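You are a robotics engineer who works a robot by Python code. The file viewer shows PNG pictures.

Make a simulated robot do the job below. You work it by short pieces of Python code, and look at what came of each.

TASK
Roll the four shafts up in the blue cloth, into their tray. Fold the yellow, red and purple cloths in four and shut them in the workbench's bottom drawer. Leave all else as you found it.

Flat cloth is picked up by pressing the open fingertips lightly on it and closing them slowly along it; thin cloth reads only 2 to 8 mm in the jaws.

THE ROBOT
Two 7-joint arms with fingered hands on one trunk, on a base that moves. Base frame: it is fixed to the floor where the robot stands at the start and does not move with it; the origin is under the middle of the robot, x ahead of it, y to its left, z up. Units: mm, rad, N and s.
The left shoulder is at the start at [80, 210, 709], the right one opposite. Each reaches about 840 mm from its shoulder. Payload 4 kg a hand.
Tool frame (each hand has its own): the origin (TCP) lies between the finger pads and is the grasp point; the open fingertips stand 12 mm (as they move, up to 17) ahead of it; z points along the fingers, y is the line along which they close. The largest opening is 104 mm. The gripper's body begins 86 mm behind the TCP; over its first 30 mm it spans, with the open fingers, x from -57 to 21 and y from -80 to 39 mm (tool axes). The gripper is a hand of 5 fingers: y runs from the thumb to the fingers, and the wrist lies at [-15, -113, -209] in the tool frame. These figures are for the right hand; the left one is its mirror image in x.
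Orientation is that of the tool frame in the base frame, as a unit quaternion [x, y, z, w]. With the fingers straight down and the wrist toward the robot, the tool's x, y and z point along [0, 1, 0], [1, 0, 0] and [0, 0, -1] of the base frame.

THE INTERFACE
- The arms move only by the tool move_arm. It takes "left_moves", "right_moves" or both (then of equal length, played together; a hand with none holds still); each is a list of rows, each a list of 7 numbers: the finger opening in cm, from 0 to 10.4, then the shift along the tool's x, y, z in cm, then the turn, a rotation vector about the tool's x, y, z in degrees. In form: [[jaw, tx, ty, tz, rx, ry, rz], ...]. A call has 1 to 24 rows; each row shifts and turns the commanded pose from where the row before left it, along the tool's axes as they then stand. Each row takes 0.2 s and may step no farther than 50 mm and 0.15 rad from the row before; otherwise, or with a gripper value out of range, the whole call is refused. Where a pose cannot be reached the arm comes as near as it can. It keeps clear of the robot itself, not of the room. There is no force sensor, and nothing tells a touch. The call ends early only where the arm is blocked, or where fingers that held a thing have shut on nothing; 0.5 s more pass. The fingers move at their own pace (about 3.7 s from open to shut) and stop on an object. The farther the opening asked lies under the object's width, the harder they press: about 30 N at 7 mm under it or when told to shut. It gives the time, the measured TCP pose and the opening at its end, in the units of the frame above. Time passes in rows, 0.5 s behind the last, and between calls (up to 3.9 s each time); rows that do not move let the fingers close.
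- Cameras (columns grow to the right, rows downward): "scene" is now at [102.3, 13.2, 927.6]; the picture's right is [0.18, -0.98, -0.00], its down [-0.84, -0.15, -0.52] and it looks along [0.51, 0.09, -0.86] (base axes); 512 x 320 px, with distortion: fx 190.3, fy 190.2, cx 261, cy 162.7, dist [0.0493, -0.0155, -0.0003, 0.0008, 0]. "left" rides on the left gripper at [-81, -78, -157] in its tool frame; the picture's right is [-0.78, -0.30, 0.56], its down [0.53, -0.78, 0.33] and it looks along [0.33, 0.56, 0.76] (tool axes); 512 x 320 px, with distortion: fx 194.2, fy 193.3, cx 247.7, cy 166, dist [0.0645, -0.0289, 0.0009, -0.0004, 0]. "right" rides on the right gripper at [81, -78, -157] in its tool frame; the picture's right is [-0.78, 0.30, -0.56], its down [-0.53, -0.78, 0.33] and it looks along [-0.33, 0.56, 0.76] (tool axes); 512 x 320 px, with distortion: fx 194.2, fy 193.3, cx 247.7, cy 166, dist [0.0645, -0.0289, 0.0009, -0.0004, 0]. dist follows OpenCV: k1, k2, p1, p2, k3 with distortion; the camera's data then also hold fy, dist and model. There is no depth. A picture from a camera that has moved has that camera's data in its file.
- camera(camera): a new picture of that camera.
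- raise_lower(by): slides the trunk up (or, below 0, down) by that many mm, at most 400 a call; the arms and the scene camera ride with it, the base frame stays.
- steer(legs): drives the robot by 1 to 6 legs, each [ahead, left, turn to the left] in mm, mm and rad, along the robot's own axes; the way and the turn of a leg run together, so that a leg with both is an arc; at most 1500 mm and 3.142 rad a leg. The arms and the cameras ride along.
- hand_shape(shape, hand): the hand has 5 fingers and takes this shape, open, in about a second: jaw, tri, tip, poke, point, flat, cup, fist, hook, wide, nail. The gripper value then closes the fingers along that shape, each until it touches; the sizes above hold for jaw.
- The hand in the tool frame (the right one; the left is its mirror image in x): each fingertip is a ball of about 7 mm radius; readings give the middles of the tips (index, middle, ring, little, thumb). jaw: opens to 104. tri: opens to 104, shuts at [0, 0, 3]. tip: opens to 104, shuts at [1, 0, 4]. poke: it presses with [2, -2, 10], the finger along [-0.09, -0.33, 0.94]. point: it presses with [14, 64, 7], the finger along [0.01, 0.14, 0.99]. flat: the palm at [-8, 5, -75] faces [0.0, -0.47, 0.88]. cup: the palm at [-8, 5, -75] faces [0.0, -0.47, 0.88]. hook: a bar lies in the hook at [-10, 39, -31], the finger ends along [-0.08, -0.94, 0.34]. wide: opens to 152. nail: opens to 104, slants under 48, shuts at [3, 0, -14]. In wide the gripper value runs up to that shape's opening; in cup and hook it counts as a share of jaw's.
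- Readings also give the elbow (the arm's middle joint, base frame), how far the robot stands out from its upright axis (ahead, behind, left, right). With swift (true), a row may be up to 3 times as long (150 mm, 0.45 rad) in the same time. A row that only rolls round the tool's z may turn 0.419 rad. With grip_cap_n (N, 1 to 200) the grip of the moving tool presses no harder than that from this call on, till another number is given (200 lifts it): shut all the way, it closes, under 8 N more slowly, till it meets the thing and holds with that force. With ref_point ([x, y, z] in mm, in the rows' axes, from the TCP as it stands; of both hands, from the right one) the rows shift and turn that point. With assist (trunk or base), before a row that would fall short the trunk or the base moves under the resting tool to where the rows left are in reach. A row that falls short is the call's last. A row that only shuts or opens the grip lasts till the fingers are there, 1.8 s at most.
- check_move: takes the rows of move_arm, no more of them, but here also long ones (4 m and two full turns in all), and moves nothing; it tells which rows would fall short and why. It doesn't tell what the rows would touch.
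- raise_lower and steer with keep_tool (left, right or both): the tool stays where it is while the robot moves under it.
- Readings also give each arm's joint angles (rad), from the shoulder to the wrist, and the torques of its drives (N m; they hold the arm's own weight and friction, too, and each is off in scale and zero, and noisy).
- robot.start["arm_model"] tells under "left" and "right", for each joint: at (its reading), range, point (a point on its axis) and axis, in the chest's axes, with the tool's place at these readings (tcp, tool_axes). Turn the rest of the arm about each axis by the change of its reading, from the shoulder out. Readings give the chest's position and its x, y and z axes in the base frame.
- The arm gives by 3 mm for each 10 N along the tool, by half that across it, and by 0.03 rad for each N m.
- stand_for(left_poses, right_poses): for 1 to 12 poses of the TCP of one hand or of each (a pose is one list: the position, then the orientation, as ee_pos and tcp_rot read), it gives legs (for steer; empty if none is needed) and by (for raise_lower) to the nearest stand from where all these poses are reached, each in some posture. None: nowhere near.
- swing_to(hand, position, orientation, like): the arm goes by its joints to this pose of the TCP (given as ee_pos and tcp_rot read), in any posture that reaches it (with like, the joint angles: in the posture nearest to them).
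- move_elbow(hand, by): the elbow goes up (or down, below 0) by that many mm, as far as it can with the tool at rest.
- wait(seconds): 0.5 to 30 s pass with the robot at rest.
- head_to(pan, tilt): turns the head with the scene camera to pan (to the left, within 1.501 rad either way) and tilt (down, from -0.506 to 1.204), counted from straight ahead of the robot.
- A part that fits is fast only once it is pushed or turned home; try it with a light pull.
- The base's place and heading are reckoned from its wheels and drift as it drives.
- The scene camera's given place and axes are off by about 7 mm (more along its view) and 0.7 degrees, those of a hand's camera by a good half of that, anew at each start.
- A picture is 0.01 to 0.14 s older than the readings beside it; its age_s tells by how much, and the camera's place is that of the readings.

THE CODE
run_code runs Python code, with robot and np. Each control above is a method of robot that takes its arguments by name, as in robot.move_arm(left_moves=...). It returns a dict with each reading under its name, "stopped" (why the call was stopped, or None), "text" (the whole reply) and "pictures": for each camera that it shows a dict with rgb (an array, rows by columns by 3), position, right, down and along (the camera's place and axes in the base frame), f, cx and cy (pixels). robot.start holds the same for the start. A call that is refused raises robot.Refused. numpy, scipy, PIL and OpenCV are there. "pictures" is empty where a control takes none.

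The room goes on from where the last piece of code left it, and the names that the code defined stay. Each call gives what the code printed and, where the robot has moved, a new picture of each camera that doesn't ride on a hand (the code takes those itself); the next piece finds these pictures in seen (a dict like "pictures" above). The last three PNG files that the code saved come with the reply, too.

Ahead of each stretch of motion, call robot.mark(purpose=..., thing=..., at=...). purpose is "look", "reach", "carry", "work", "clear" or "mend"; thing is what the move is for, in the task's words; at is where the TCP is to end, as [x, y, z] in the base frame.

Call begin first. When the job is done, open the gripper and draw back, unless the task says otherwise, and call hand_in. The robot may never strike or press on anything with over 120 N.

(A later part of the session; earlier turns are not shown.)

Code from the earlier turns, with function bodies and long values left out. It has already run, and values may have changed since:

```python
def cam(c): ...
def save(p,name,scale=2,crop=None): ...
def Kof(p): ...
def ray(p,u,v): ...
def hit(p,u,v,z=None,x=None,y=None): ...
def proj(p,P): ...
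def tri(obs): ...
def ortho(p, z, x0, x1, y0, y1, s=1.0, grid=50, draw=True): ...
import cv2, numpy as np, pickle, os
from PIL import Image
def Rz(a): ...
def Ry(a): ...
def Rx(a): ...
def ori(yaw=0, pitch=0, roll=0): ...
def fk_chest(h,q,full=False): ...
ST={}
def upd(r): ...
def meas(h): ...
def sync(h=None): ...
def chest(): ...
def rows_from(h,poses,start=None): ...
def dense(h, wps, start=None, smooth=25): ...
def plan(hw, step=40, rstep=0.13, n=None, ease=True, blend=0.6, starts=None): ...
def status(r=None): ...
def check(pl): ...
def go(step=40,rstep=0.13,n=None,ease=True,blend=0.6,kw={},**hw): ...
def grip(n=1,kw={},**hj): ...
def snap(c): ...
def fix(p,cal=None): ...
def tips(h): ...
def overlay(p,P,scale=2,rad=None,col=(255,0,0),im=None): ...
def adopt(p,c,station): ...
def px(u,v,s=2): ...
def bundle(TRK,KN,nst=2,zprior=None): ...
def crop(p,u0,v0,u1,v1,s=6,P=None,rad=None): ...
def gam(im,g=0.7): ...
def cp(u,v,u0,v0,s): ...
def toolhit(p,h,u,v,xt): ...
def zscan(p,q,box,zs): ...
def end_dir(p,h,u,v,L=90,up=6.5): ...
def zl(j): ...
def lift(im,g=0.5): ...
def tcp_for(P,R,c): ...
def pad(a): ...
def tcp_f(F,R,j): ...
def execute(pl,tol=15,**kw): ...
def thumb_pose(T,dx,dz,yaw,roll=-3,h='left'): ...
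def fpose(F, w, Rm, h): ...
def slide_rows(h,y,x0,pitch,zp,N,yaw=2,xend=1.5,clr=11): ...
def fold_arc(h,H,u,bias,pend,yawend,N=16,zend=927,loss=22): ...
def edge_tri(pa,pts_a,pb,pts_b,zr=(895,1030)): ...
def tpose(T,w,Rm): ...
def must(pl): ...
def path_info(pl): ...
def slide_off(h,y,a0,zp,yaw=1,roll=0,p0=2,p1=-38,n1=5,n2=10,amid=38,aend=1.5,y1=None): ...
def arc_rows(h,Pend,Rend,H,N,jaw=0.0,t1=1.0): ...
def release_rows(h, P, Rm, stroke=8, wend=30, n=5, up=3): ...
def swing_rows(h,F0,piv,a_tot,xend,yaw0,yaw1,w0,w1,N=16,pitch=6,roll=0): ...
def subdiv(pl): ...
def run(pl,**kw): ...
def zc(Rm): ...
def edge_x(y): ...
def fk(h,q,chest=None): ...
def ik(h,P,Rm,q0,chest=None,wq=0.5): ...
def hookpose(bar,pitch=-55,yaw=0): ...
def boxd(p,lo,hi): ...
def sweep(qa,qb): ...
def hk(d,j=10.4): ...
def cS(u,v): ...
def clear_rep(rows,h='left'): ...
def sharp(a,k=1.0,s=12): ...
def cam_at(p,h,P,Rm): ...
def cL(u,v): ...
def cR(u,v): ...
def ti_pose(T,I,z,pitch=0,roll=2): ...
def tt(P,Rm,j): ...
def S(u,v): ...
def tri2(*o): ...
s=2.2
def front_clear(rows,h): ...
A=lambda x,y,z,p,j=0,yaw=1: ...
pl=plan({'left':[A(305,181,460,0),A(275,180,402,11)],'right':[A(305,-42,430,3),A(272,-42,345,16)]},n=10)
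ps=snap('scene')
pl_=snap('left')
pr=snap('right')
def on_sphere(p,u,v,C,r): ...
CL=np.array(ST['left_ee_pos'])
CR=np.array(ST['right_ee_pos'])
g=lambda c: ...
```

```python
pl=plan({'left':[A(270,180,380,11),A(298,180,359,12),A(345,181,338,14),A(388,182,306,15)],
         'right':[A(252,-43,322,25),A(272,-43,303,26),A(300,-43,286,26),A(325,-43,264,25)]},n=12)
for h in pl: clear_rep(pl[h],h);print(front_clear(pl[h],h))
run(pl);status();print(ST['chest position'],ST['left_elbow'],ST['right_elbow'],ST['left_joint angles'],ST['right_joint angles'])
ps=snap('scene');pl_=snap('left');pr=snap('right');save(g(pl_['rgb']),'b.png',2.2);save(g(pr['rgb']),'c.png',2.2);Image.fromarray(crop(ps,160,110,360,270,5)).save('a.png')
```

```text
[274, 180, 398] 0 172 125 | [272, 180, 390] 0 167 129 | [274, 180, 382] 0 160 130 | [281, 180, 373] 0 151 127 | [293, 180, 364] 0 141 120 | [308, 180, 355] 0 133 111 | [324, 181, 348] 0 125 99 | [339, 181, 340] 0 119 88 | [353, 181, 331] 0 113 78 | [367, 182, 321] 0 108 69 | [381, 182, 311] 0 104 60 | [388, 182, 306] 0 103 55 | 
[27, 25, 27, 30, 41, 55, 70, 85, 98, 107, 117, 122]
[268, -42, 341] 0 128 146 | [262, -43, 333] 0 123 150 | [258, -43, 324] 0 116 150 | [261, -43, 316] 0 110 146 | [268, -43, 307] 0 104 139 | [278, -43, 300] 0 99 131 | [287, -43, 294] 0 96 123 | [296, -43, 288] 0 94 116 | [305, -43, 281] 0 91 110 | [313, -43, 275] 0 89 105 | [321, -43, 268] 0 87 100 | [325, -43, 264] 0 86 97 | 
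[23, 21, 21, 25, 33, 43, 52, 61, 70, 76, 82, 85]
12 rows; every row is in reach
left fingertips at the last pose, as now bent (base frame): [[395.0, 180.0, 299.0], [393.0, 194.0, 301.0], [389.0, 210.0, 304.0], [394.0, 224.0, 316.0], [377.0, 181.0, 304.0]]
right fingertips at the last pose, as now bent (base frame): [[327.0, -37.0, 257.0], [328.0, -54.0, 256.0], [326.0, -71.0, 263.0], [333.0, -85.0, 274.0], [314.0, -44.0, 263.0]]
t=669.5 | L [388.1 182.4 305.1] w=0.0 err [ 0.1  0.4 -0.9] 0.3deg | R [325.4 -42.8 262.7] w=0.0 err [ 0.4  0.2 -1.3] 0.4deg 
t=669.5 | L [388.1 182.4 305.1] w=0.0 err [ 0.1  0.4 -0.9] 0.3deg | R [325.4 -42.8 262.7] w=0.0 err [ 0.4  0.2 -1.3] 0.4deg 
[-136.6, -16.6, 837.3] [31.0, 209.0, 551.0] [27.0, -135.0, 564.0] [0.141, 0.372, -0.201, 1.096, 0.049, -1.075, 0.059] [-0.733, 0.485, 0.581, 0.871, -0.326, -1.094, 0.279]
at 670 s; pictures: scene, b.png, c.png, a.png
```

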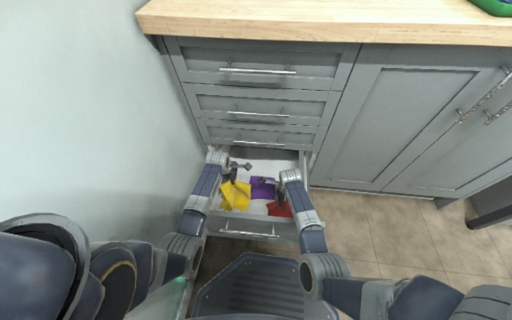

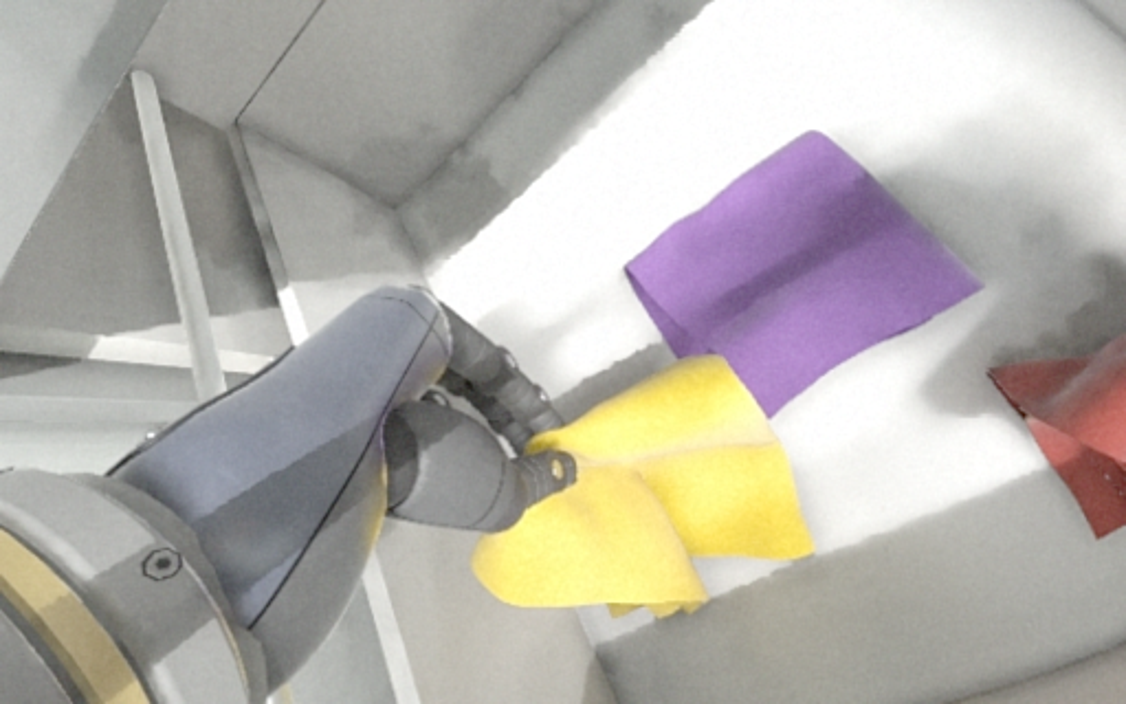

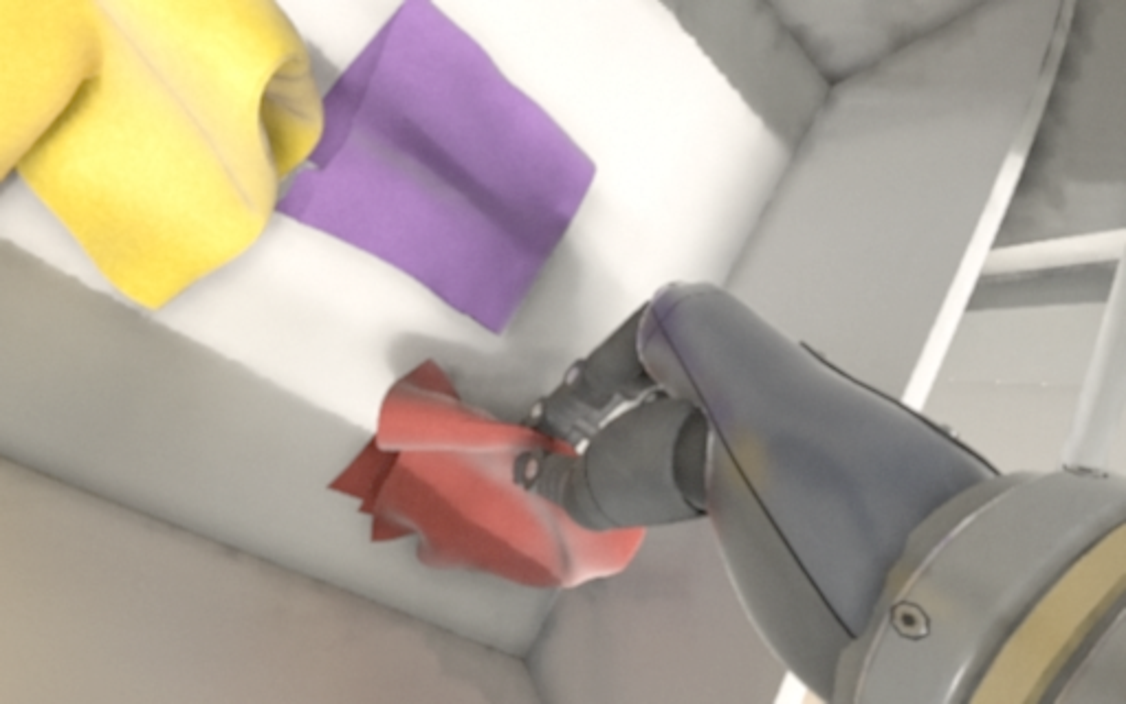

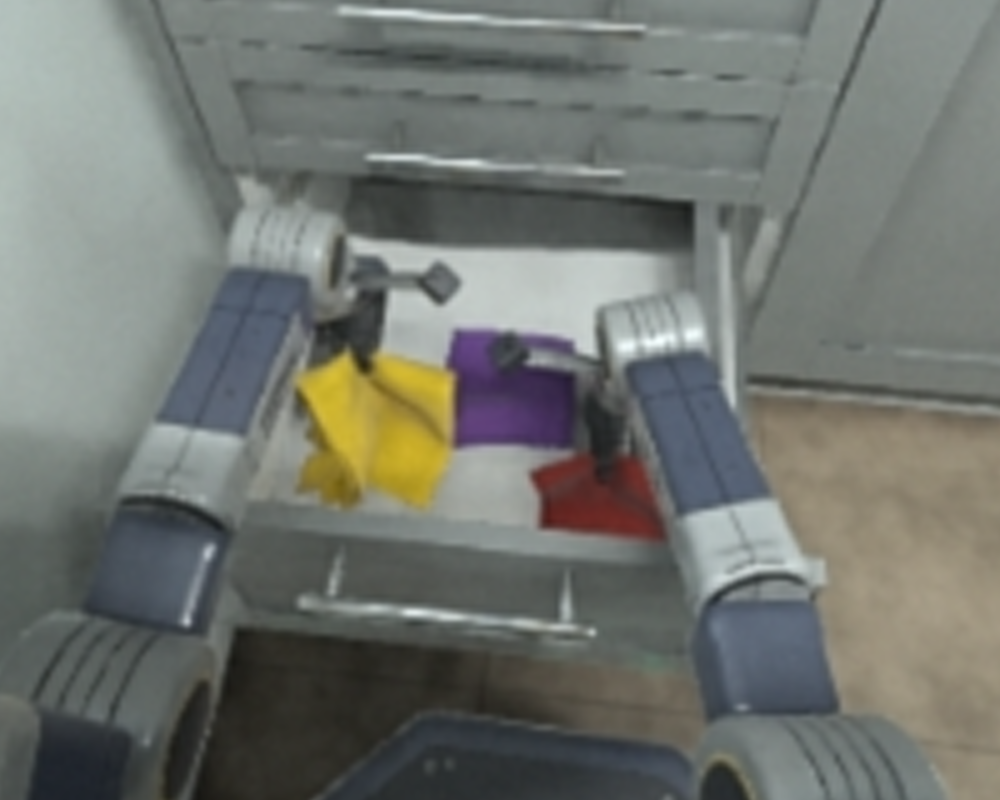

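```python
Image.fromarray(crop(pl_,200,150,390,300,6)).save('b.png')
Image.fromarray(ortho(pl_,188,200,520,-130,290,2.5,grid=20)).save('a.png')
Image.fromarray(g(ortho(pr,188,200,520,-130,290,2.5,grid=20))).save('c.png')
S2=lambda u,v:(160+u/5,110+v/5)
print(tri([(pl_,706/s,600/s),(ps,*S2(360,497))]),tri([(pl_,612/s,615/s),(ps,*S2(298,490))]),tri([(pl_,815/s,553/s),(pr,157/s,308/s)]),tri([(pl_,473/s,570/s),(ps,*S2(298,380))]))
```

```text
(array([287.635, 179.717, 209.44 ]), array([0.8, 0.8])) (array([293.645, 243.942, 193.895]), array([1.1, 1.1])) (array([287.463, 119.588, 193.48 ]), array([0.5, 0.5])) (array([353.612, 238.476, 308.481]), array([2.4, 2.4]))
at 670 s; pictures: b.png, a.png, c.png
```

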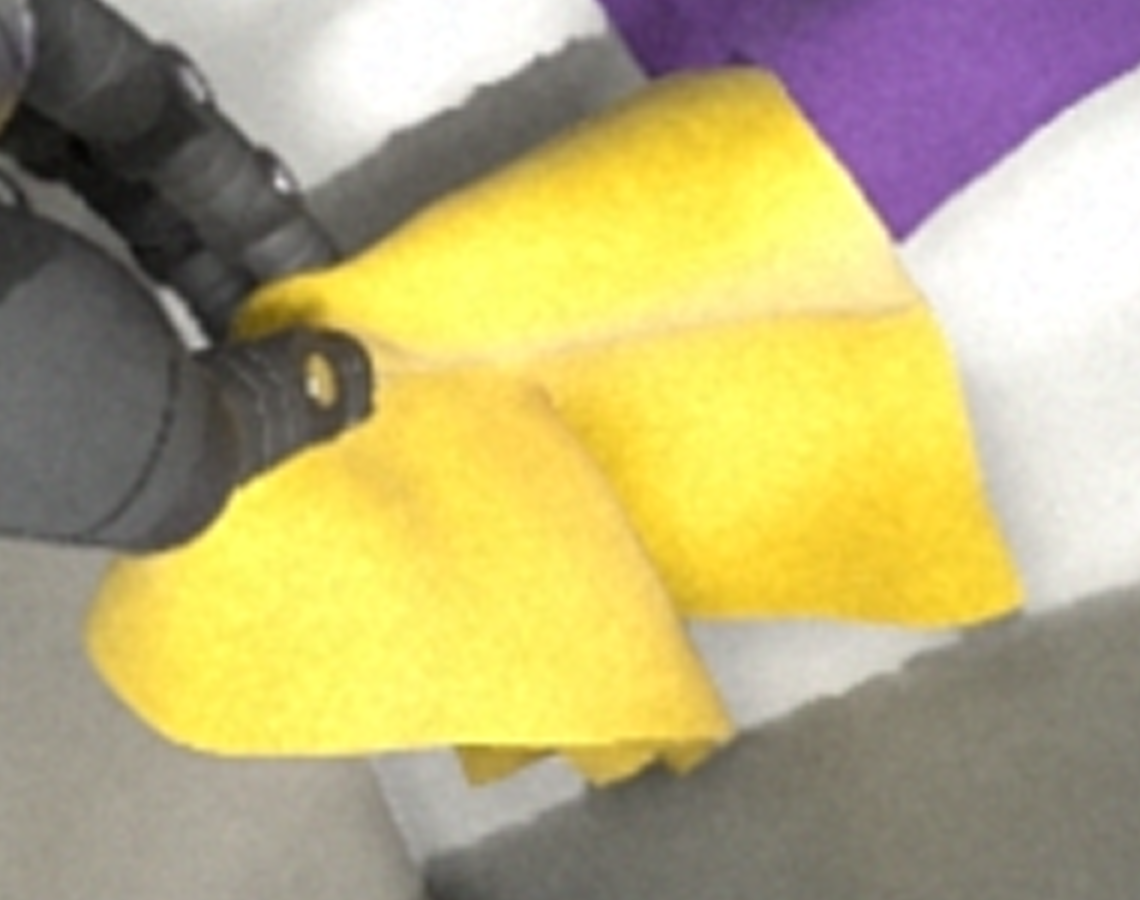

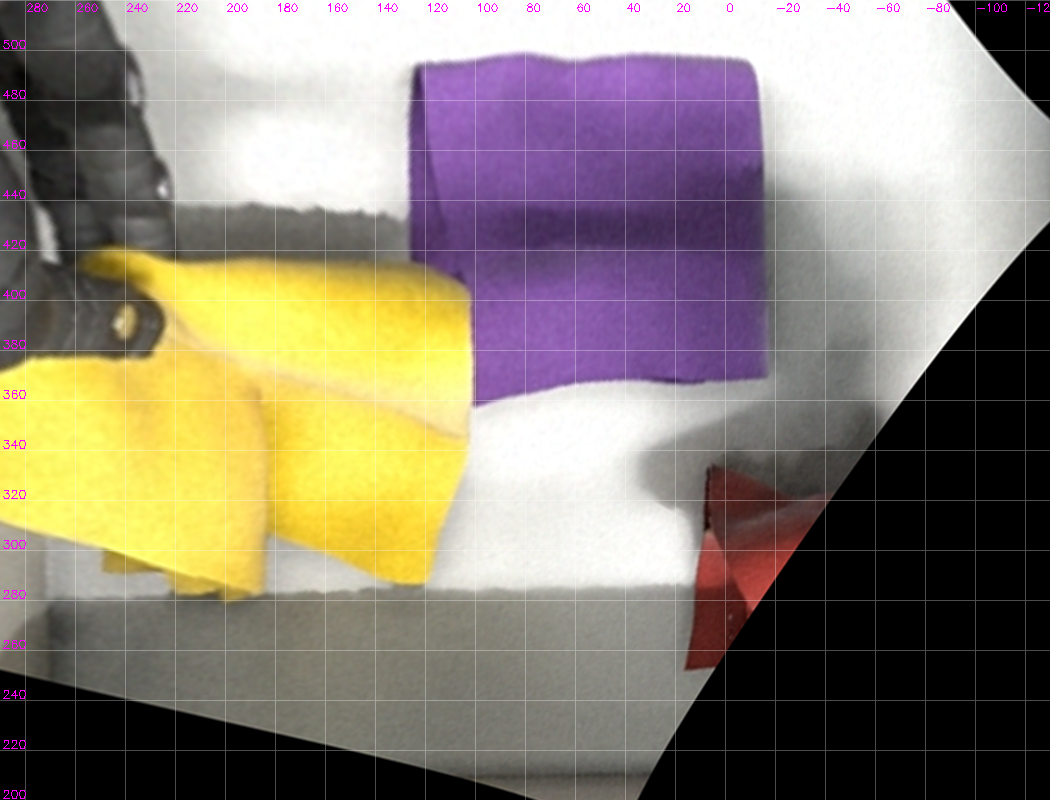

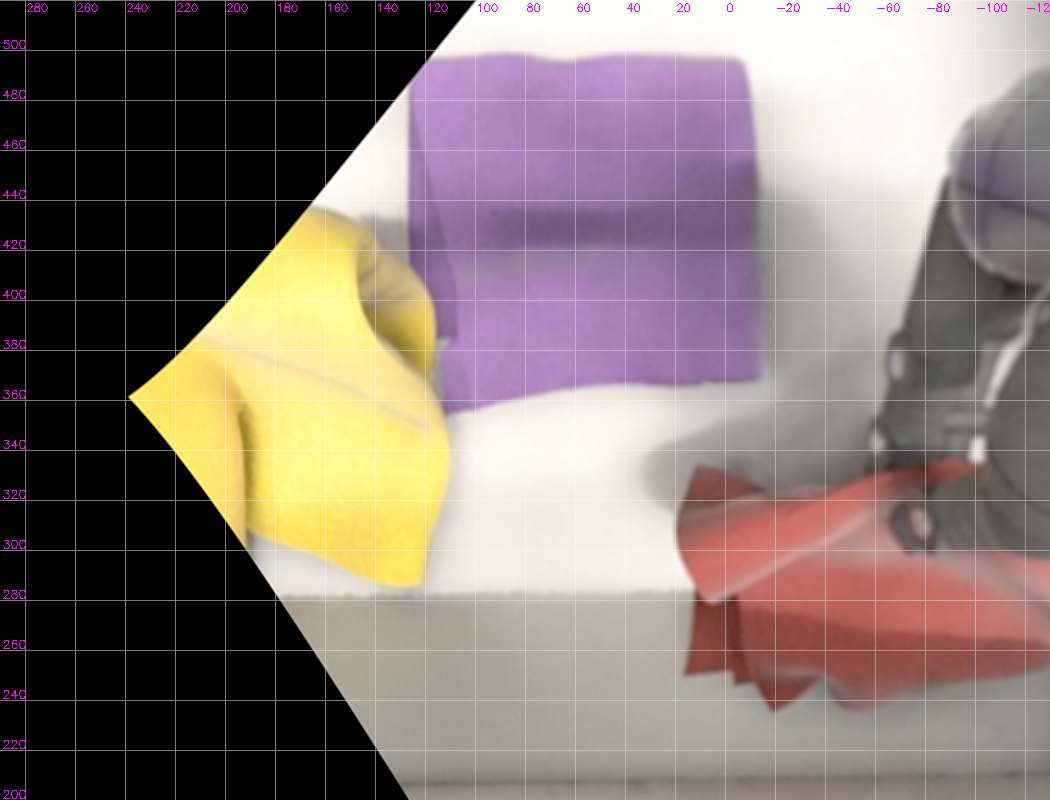

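```python
robot.mark(purpose='carry',thing='yellow cloth and red cloth',at=[470,186,212])
pl=plan({'left':[A(426,184,279,12),A(456,186,246,8),A(470,186,212,4)],
         'right':[A(345,-43,246,24),A(360,-43,226,22),A(368,-43,206,20)]},n=9)
for h in pl: clear_rep(pl[h],h);print(front_clear(pl[h],h))
run(pl);status();print(ST['chest position'],ST['left_elbow'],ST['right_elbow'],ST['left_joint angles'],ST['right_joint angles'])
ps=snap('scene');pl_=snap('left');pr=snap('right');save(g(pl_['rgb']),'b.png',2.2);save(g(pr['rgb']),'c.png',2.2);Image.fromarray(crop(ps,160,110,360,270,5)).save('a.png')
```

```text
[395, 182, 301] 0 101 53 | [408, 183, 292] 0 98 48 | [420, 184, 282] 0 96 45 | [432, 184, 272] 0 94 43 | [443, 185, 260] 0 93 45 | [452, 186, 247] 0 91 52 | [460, 186, 234] 0 90 57 | [467, 186, 219] 0 90 64 | [470, 186, 212] 0 92 69 | 
[123, 126, 128, 130, 131, 132, 132, 131, 131]
[328, -43, 261] 0 85 95 | [335, -43, 255] 0 84 92 | [342, -43, 248] 0 83 91 | [348, -43, 242] 0 82 90 | [353, -43, 235] 0 80 92 | [358, -43, 227] 0 79 95 | [363, -43, 219] 0 77 99 | [366, -43, 210] 0 75 105 | [368, -43, 206] 0 74 108 | 
[86, 88, 90, 92, 93, 93, 93, 92, 92]
9 rows; every row is in reach
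left fingertips at the last pose, as now bent (base frame): [[478.0, 184.0, 206.0], [476.0, 198.0, 208.0], [471.0, 215.0, 210.0], [474.0, 229.0, 223.0], [459.0, 186.0, 208.0]]
right fingertips at the last pose, as now bent (base frame): [[370.0, -37.0, 200.0], [371.0, -54.0, 198.0], [369.0, -71.0, 205.0], [375.0, -85.0, 216.0], [357.0, -43.0, 204.0]]
t=672.1 | L [470.3 186.7 211.4] w=0.0 err [ 0.3  0.7 -0.6] 0.2deg | R [368.5 -42.8 205.5] w=0.0 err [ 0.5  0.2 -0.5] 0.2deg 
t=672.1 | L [470.3 186.7 211.4] w=0.0 err [ 0.3  0.7 -0.6] 0.2deg | R [368.5 -42.8 205.5] w=0.0 err [ 0.5  0.2 -0.5] 0.2deg 
[-136.5, -16.7, 837.3] [121.0, 204.0, 596.0] [80.0, -133.0, 588.0] [0.044, 0.707, -0.183, 0.215, 0.106, -0.344, 0.059] [-0.536, 0.649, 0.518, 0.387, -0.49, -0.717, 0.374]
at 673 s; pictures: scene, b.png, c.png, a.png
```

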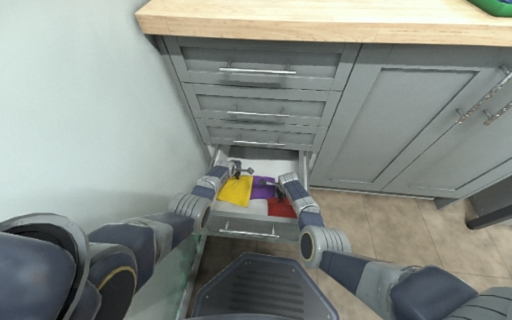

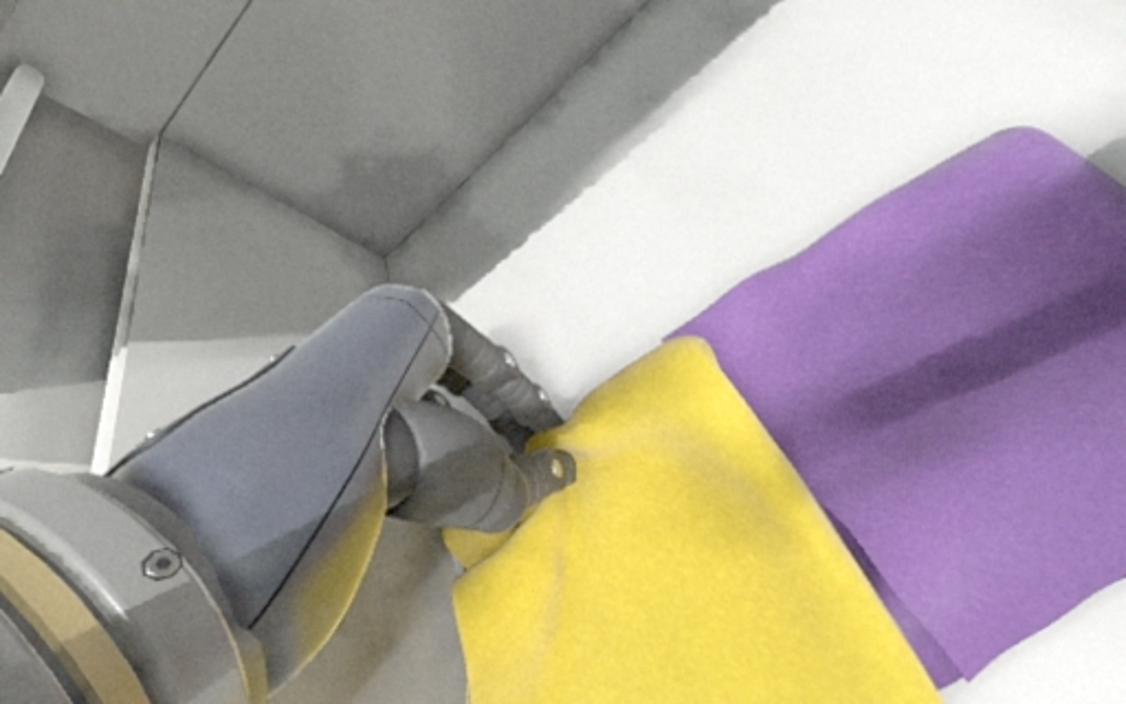

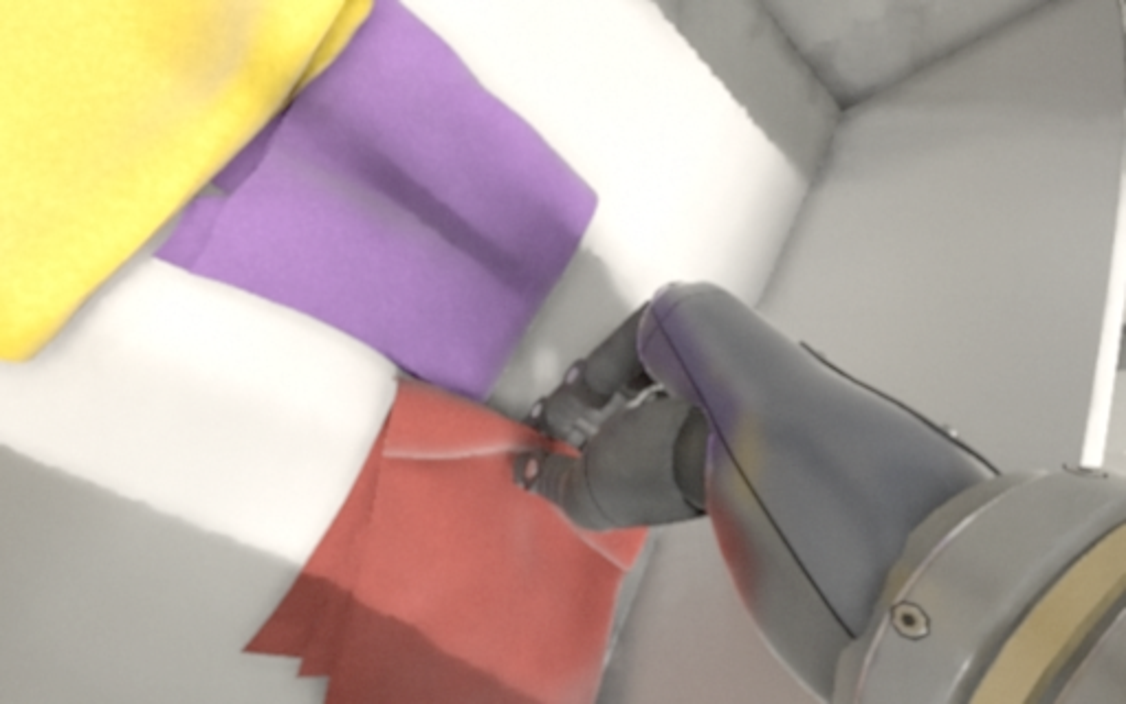

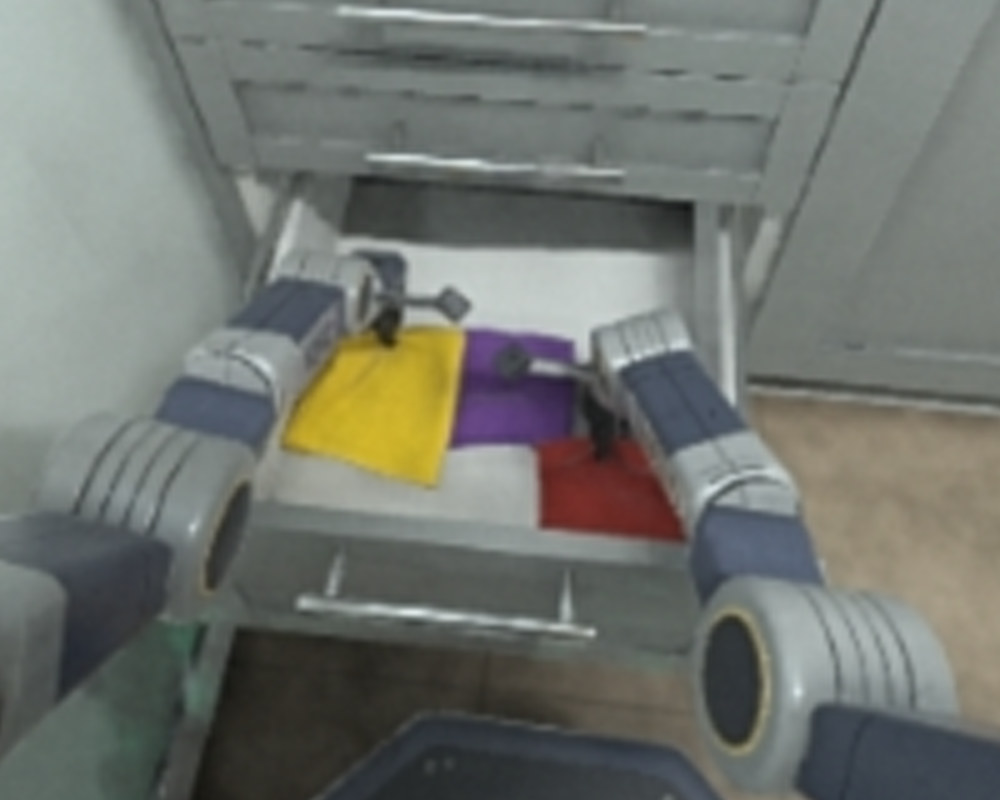

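```python
Image.fromarray(ortho(pl_,192,200,520,-140,290,2.5,grid=20)).save('a.png')
Image.fromarray(g(ortho(pr,188,200,520,-140,290,2.5,grid=20))).save('c.png')
Image.fromarray(ortho(ps,192,200,520,-140,290,2.5,grid=20)).save('b.png')
```

```text
at 673 s; pictures: a.png, c.png, b.png
```

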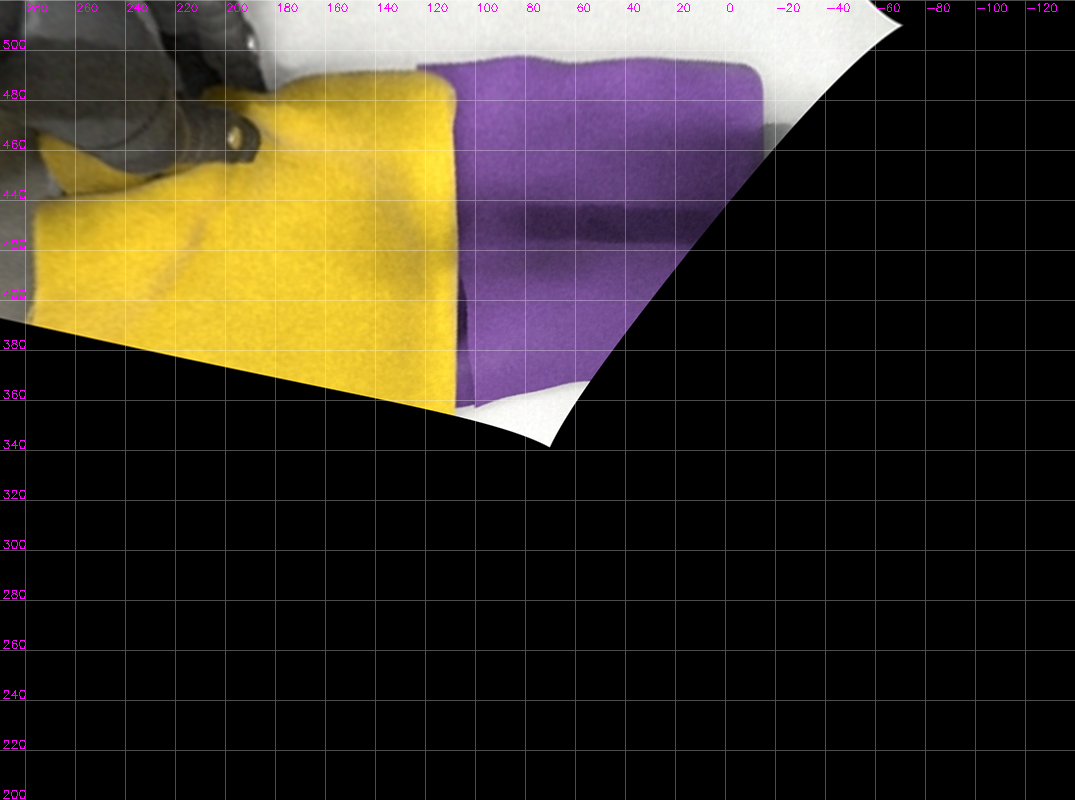

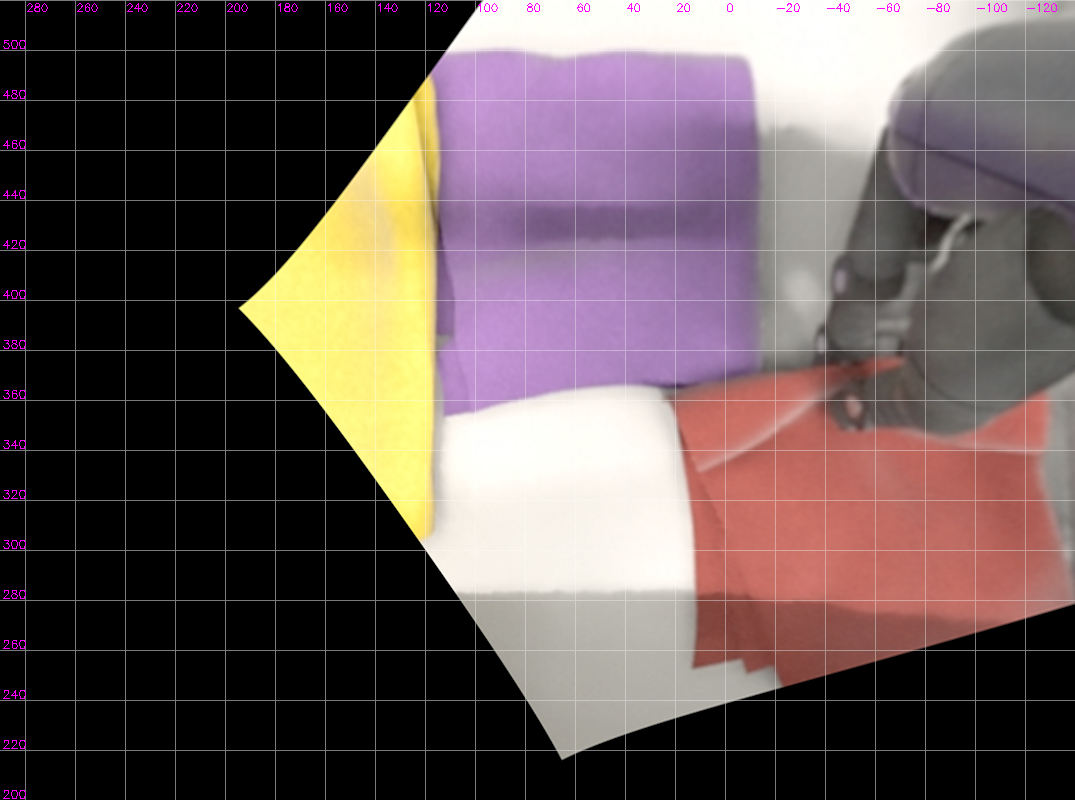

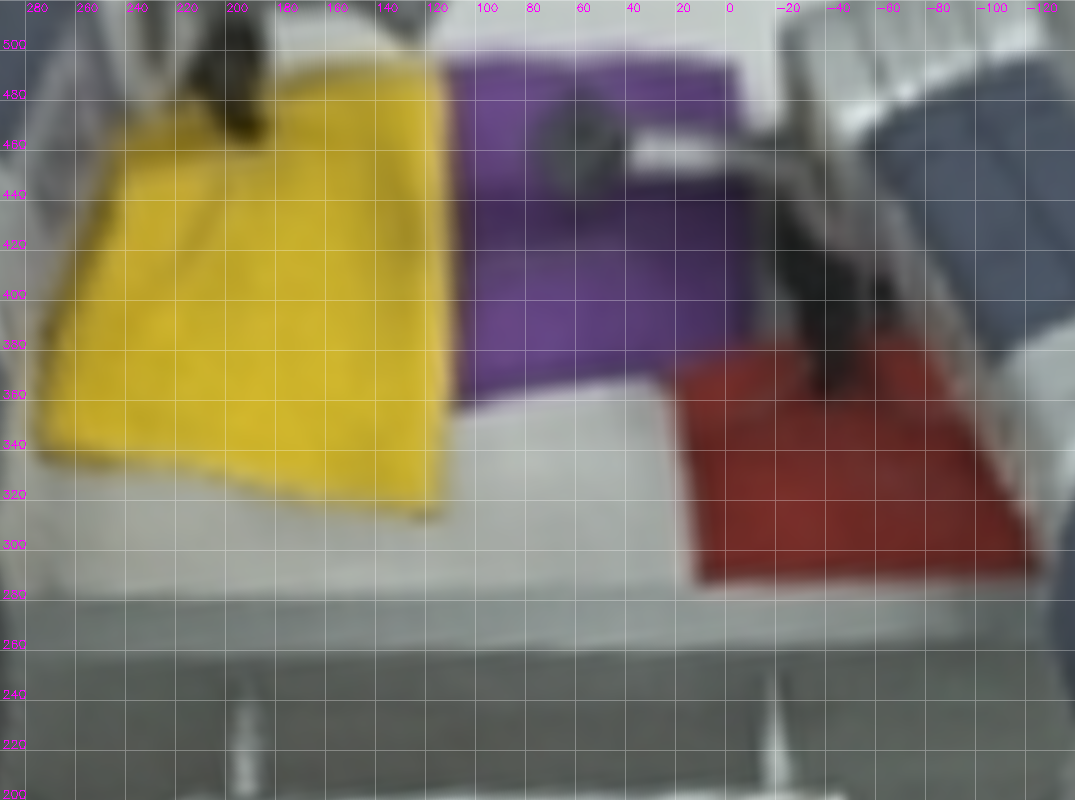

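```python
robot.mark(purpose='clear',thing='yellow cloth and red cloth',at=[400,186,310])
L=[A(472,186,213,4,1.2),A(474,186,216,4,1.7),A(477,186,220,4,2.2),A(479,186,226,4,2.7),A(480,186,236,4,3.2),A(474,186,256,4,3.6),A(455,186,283,4,4.0),A(425,186,305,4,4.0),A(400,186,315,4,4.0)]
R=[A(371,-43,207,20,1.2),A(374,-43,209,20,1.7),A(377,-43,213,20,2.2),A(379,-43,219,20,2.7),A(380,-43,229,19,3.2),A(377,-43,249,17,3.6),A(366,-43,274,14,4.0),A(350,-43,295,11,4.0),A(340,-43,305,9,4.0)]
pl={'left':L,'right':R}
for h in pl: clear_rep(pl[h],h);print(front_clear(pl[h],h))
run(pl);status()
ps=snap('scene');pl_=snap('left');pr=snap('right');save(g(pl_['rgb']),'b.png',2.2);save(g(pr['rgb']),'c.png',2.2);Image.fromarray(crop(ps,160,110,360,270,5)).save('a.png')
```

```text
[472, 186, 213] 0 95 67 | [474, 186, 216] 0 96 63 | [477, 186, 220] 0 99 58 | [479, 186, 226] 0 100 53 | [480, 186, 236] 0 99 47 | [474, 186, 256] 0 95 40 | [455, 186, 283] 0 92 40 | [425, 186, 305] 0 93 51 | [400, 186, 315] 0 95 66 | 
[133, 135, 138, 140, 141, 138, 126, 109, 94]
[371, -43, 207] 0 77 105 | [374, -43, 209] 0 80 102 | [377, -43, 213] 0 83 97 | [379, -43, 219] 0 86 91 | [380, -43, 229] 0 85 86 | [377, -43, 249] 0 84 82 | [366, -43, 274] 0 86 92 | [350, -43, 295] 0 90 104 | [340, -43, 305] 0 92 113 | 
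[95, 98, 101, 104, 102, 95, 83, 70, 58]
9 rows; every row is in reach
left fingertips at the last pose, as now bent (base frame): [[408.0, 184.0, 309.0], [406.0, 197.0, 310.0], [401.0, 214.0, 313.0], [404.0, 228.0, 326.0], [389.0, 185.0, 312.0]]
right fingertips at the last pose, as now bent (base frame): [[343.0, -37.0, 299.0], [345.0, -54.0, 298.0], [341.0, -71.0, 304.0], [345.0, -85.0, 316.0], [330.0, -44.0, 301.0]]
t=675.7 | L [400.1 186.7 314.1] w=40.3 err [ 0.1  0.7 -0.9] 0.2deg | R [340.3 -43.1 304.1] w=40.3 err [ 0.3 -0.1 -0.9] 0.2deg 
t=675.7 | L [400.1 186.7 314.1] w=40.3 err [ 0.1  0.7 -0.9] 0.2deg | R [340.3 -43.1 304.1] w=40.3 err [ 0.3 -0.1 -0.9] 0.2deg
at 676 s; pictures: scene, b.png, c.png, a.png
```

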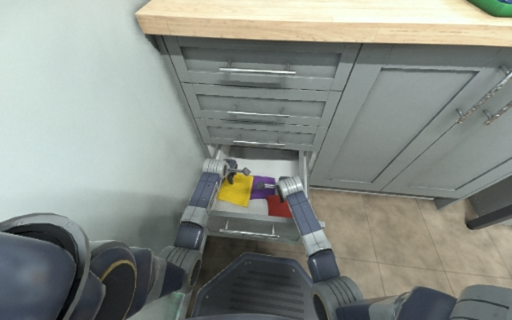

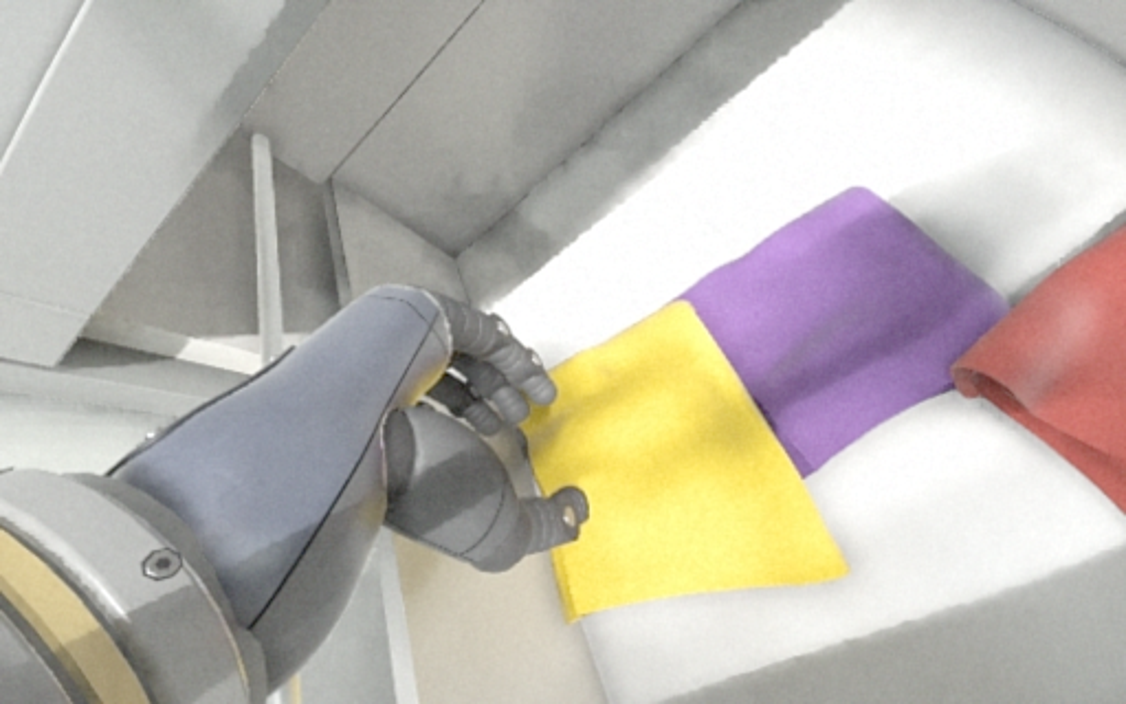

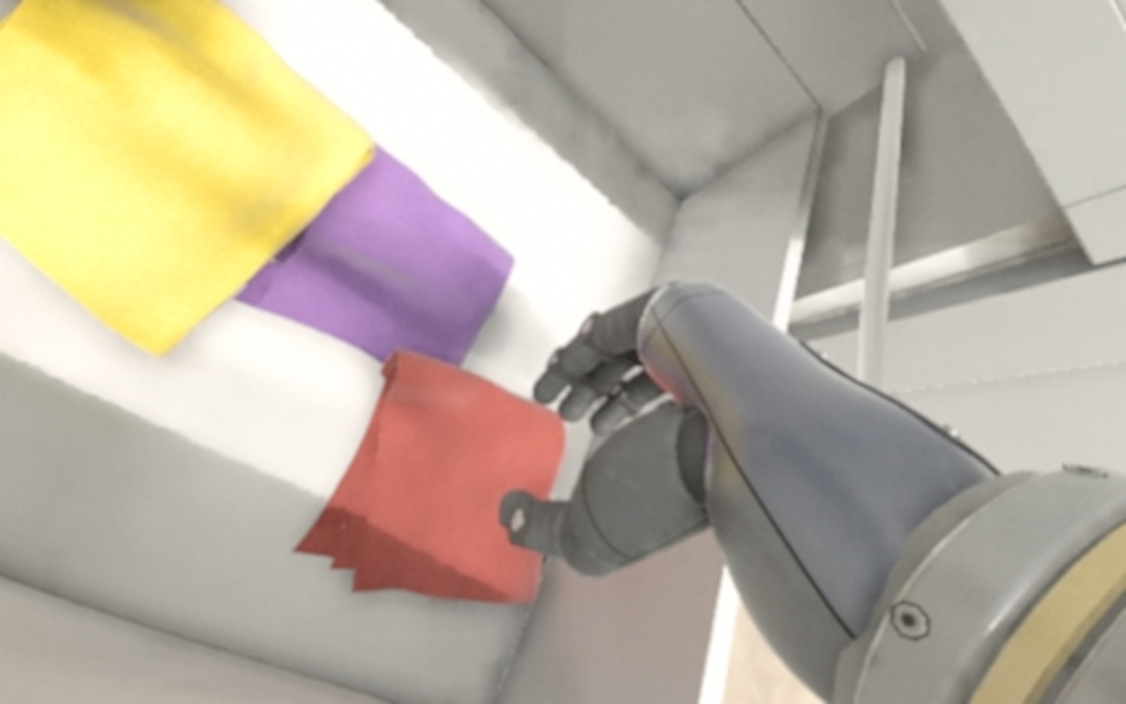

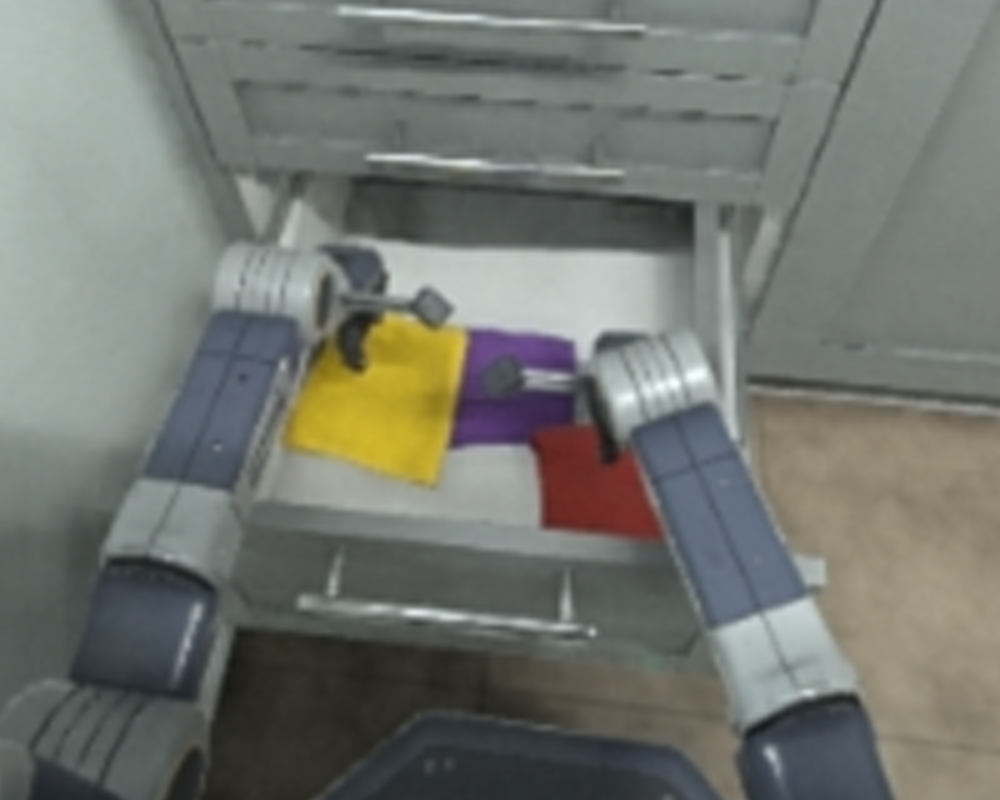

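```python
Image.fromarray(ortho(pl_,192,220,530,-30,300,3,grid=20)).save('a.png')
Image.fromarray(g(ortho(pr,190,200,530,-150,290,2.5,grid=20))).save('c.png')
Image.fromarray(g(crop(pr,120,140,280,290,7))).save('b.png')
```

```text
at 676 s; pictures: a.png, c.png, b.png
```

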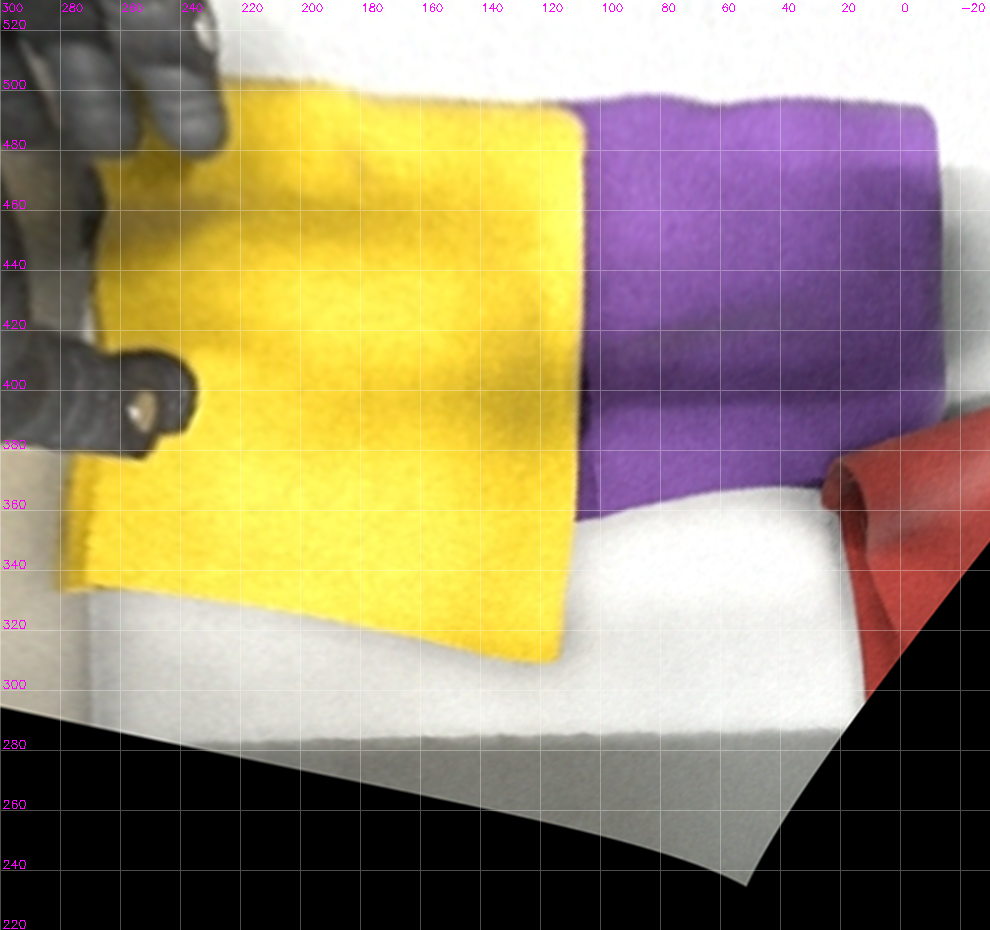

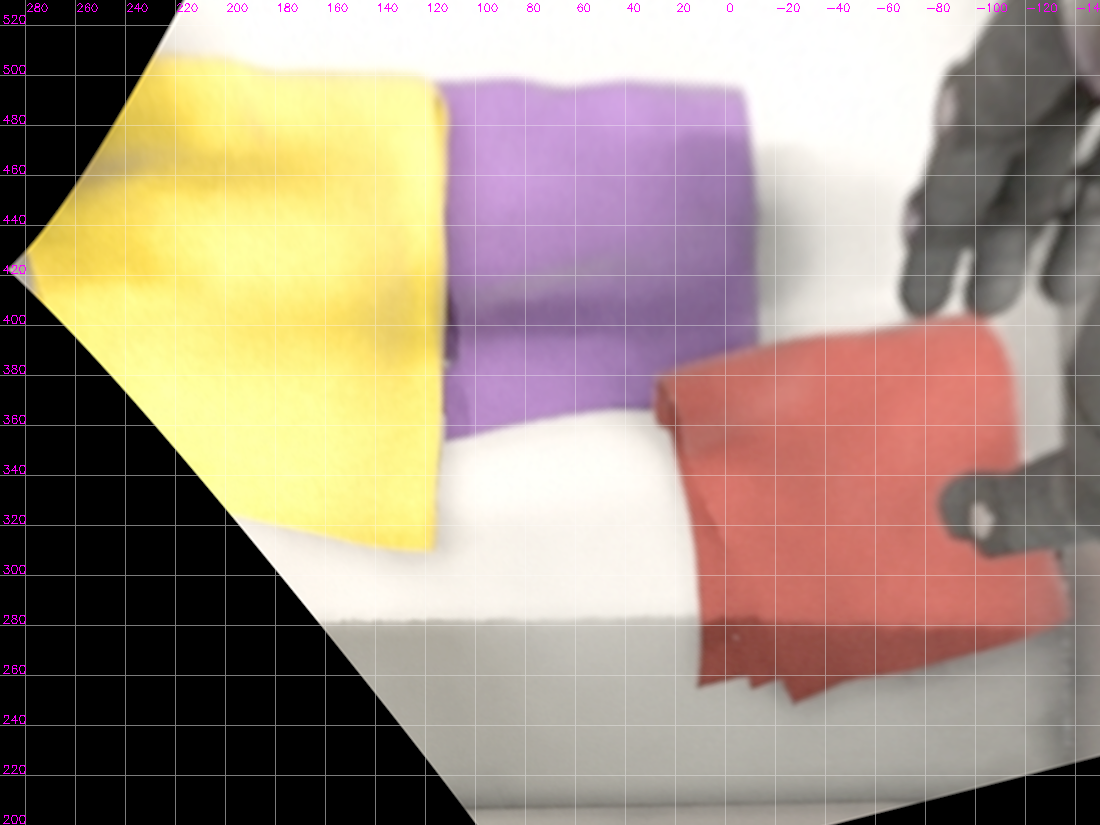

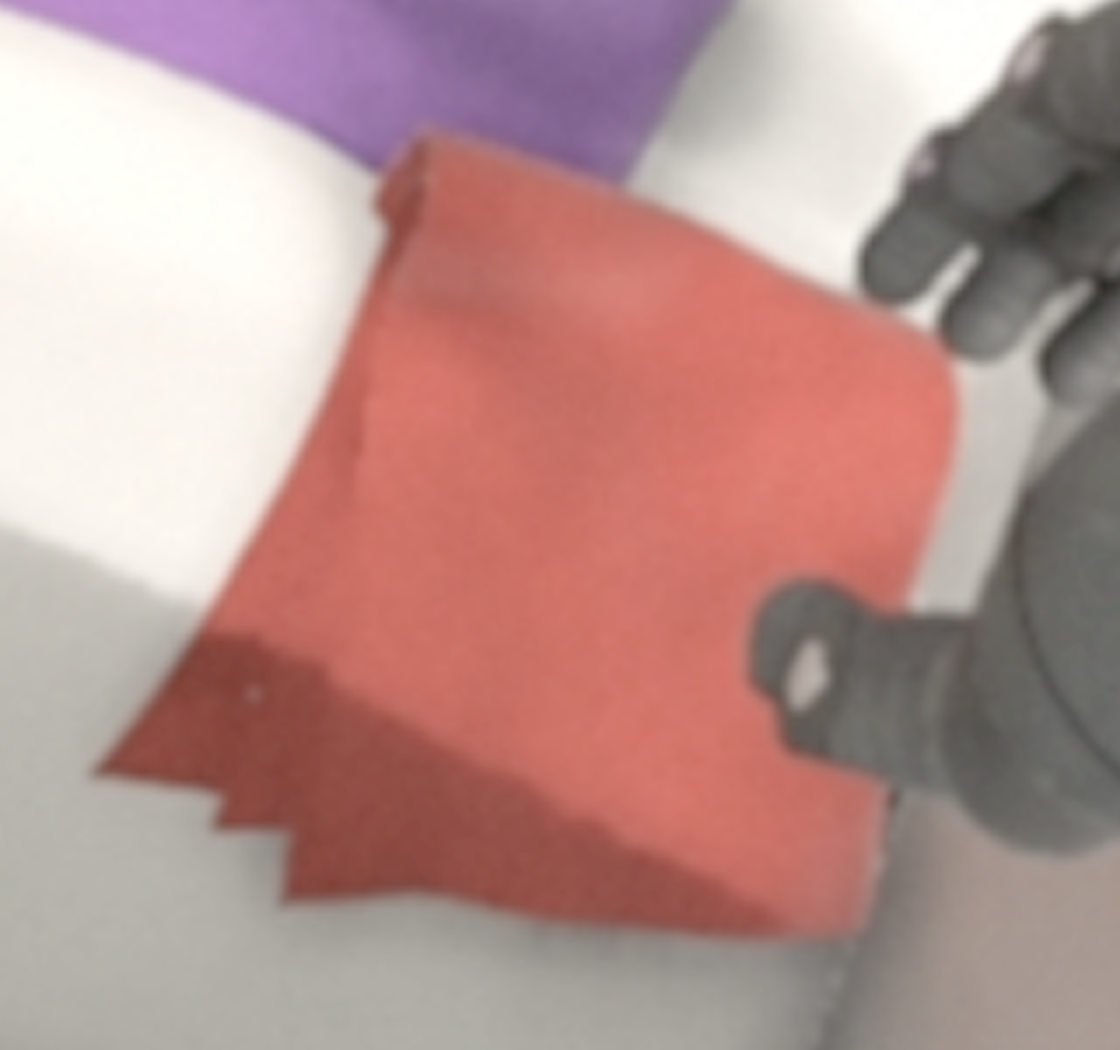

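```python
def ymask(p):
    im=p['rgb'].astype(float);return ((im[...,0]+im[...,1])/2-im[...,2])/(im.sum(-1)/3+20)
Image.fromarray(crop(pr,0,0,200,180,5.5)).save('a.png')
Image.fromarray(crop(pl_,230,120,410,300,5.5)).save('b.png')
print(pl_['position'],pr['position'])
print(tri([(pl_,846/s,574/s),(pr,161/s,353/s)]),tri([(pl_,686/s,301/s),(pr,371/s,145/s)]))
print(edge_tri(pl_,[(u/s,v/s) for u,v in [(830,530),(806,478),(775,430),(745,388),(715,342)]],pr,[(u/s,v/s) for u,v in [(165,352),(200,322),(235,297),(275,258),(320,212),(372,158)]],zr=(180,260)))
```

```text
[336.002 103.365 476.553] [286.25   36.338 471.197]
(array([310.52 , 115.718, 197.099]), array([0.7, 0.7])) (array([471.363, 106.836, 221.847]), array([1.2, 1.2]))
[(array([329.6, 110.8, 205.5]), 0.1), (array([354.6, 106.3, 209. ]), 0.2), (array([381.8, 105.5, 210.5]), 0.1), (array([410.2, 106.1, 208. ]), 0.1), (array([443.8, 105.6, 209.5]), 0.2)]
at 676 s; pictures: a.png, b.png
```

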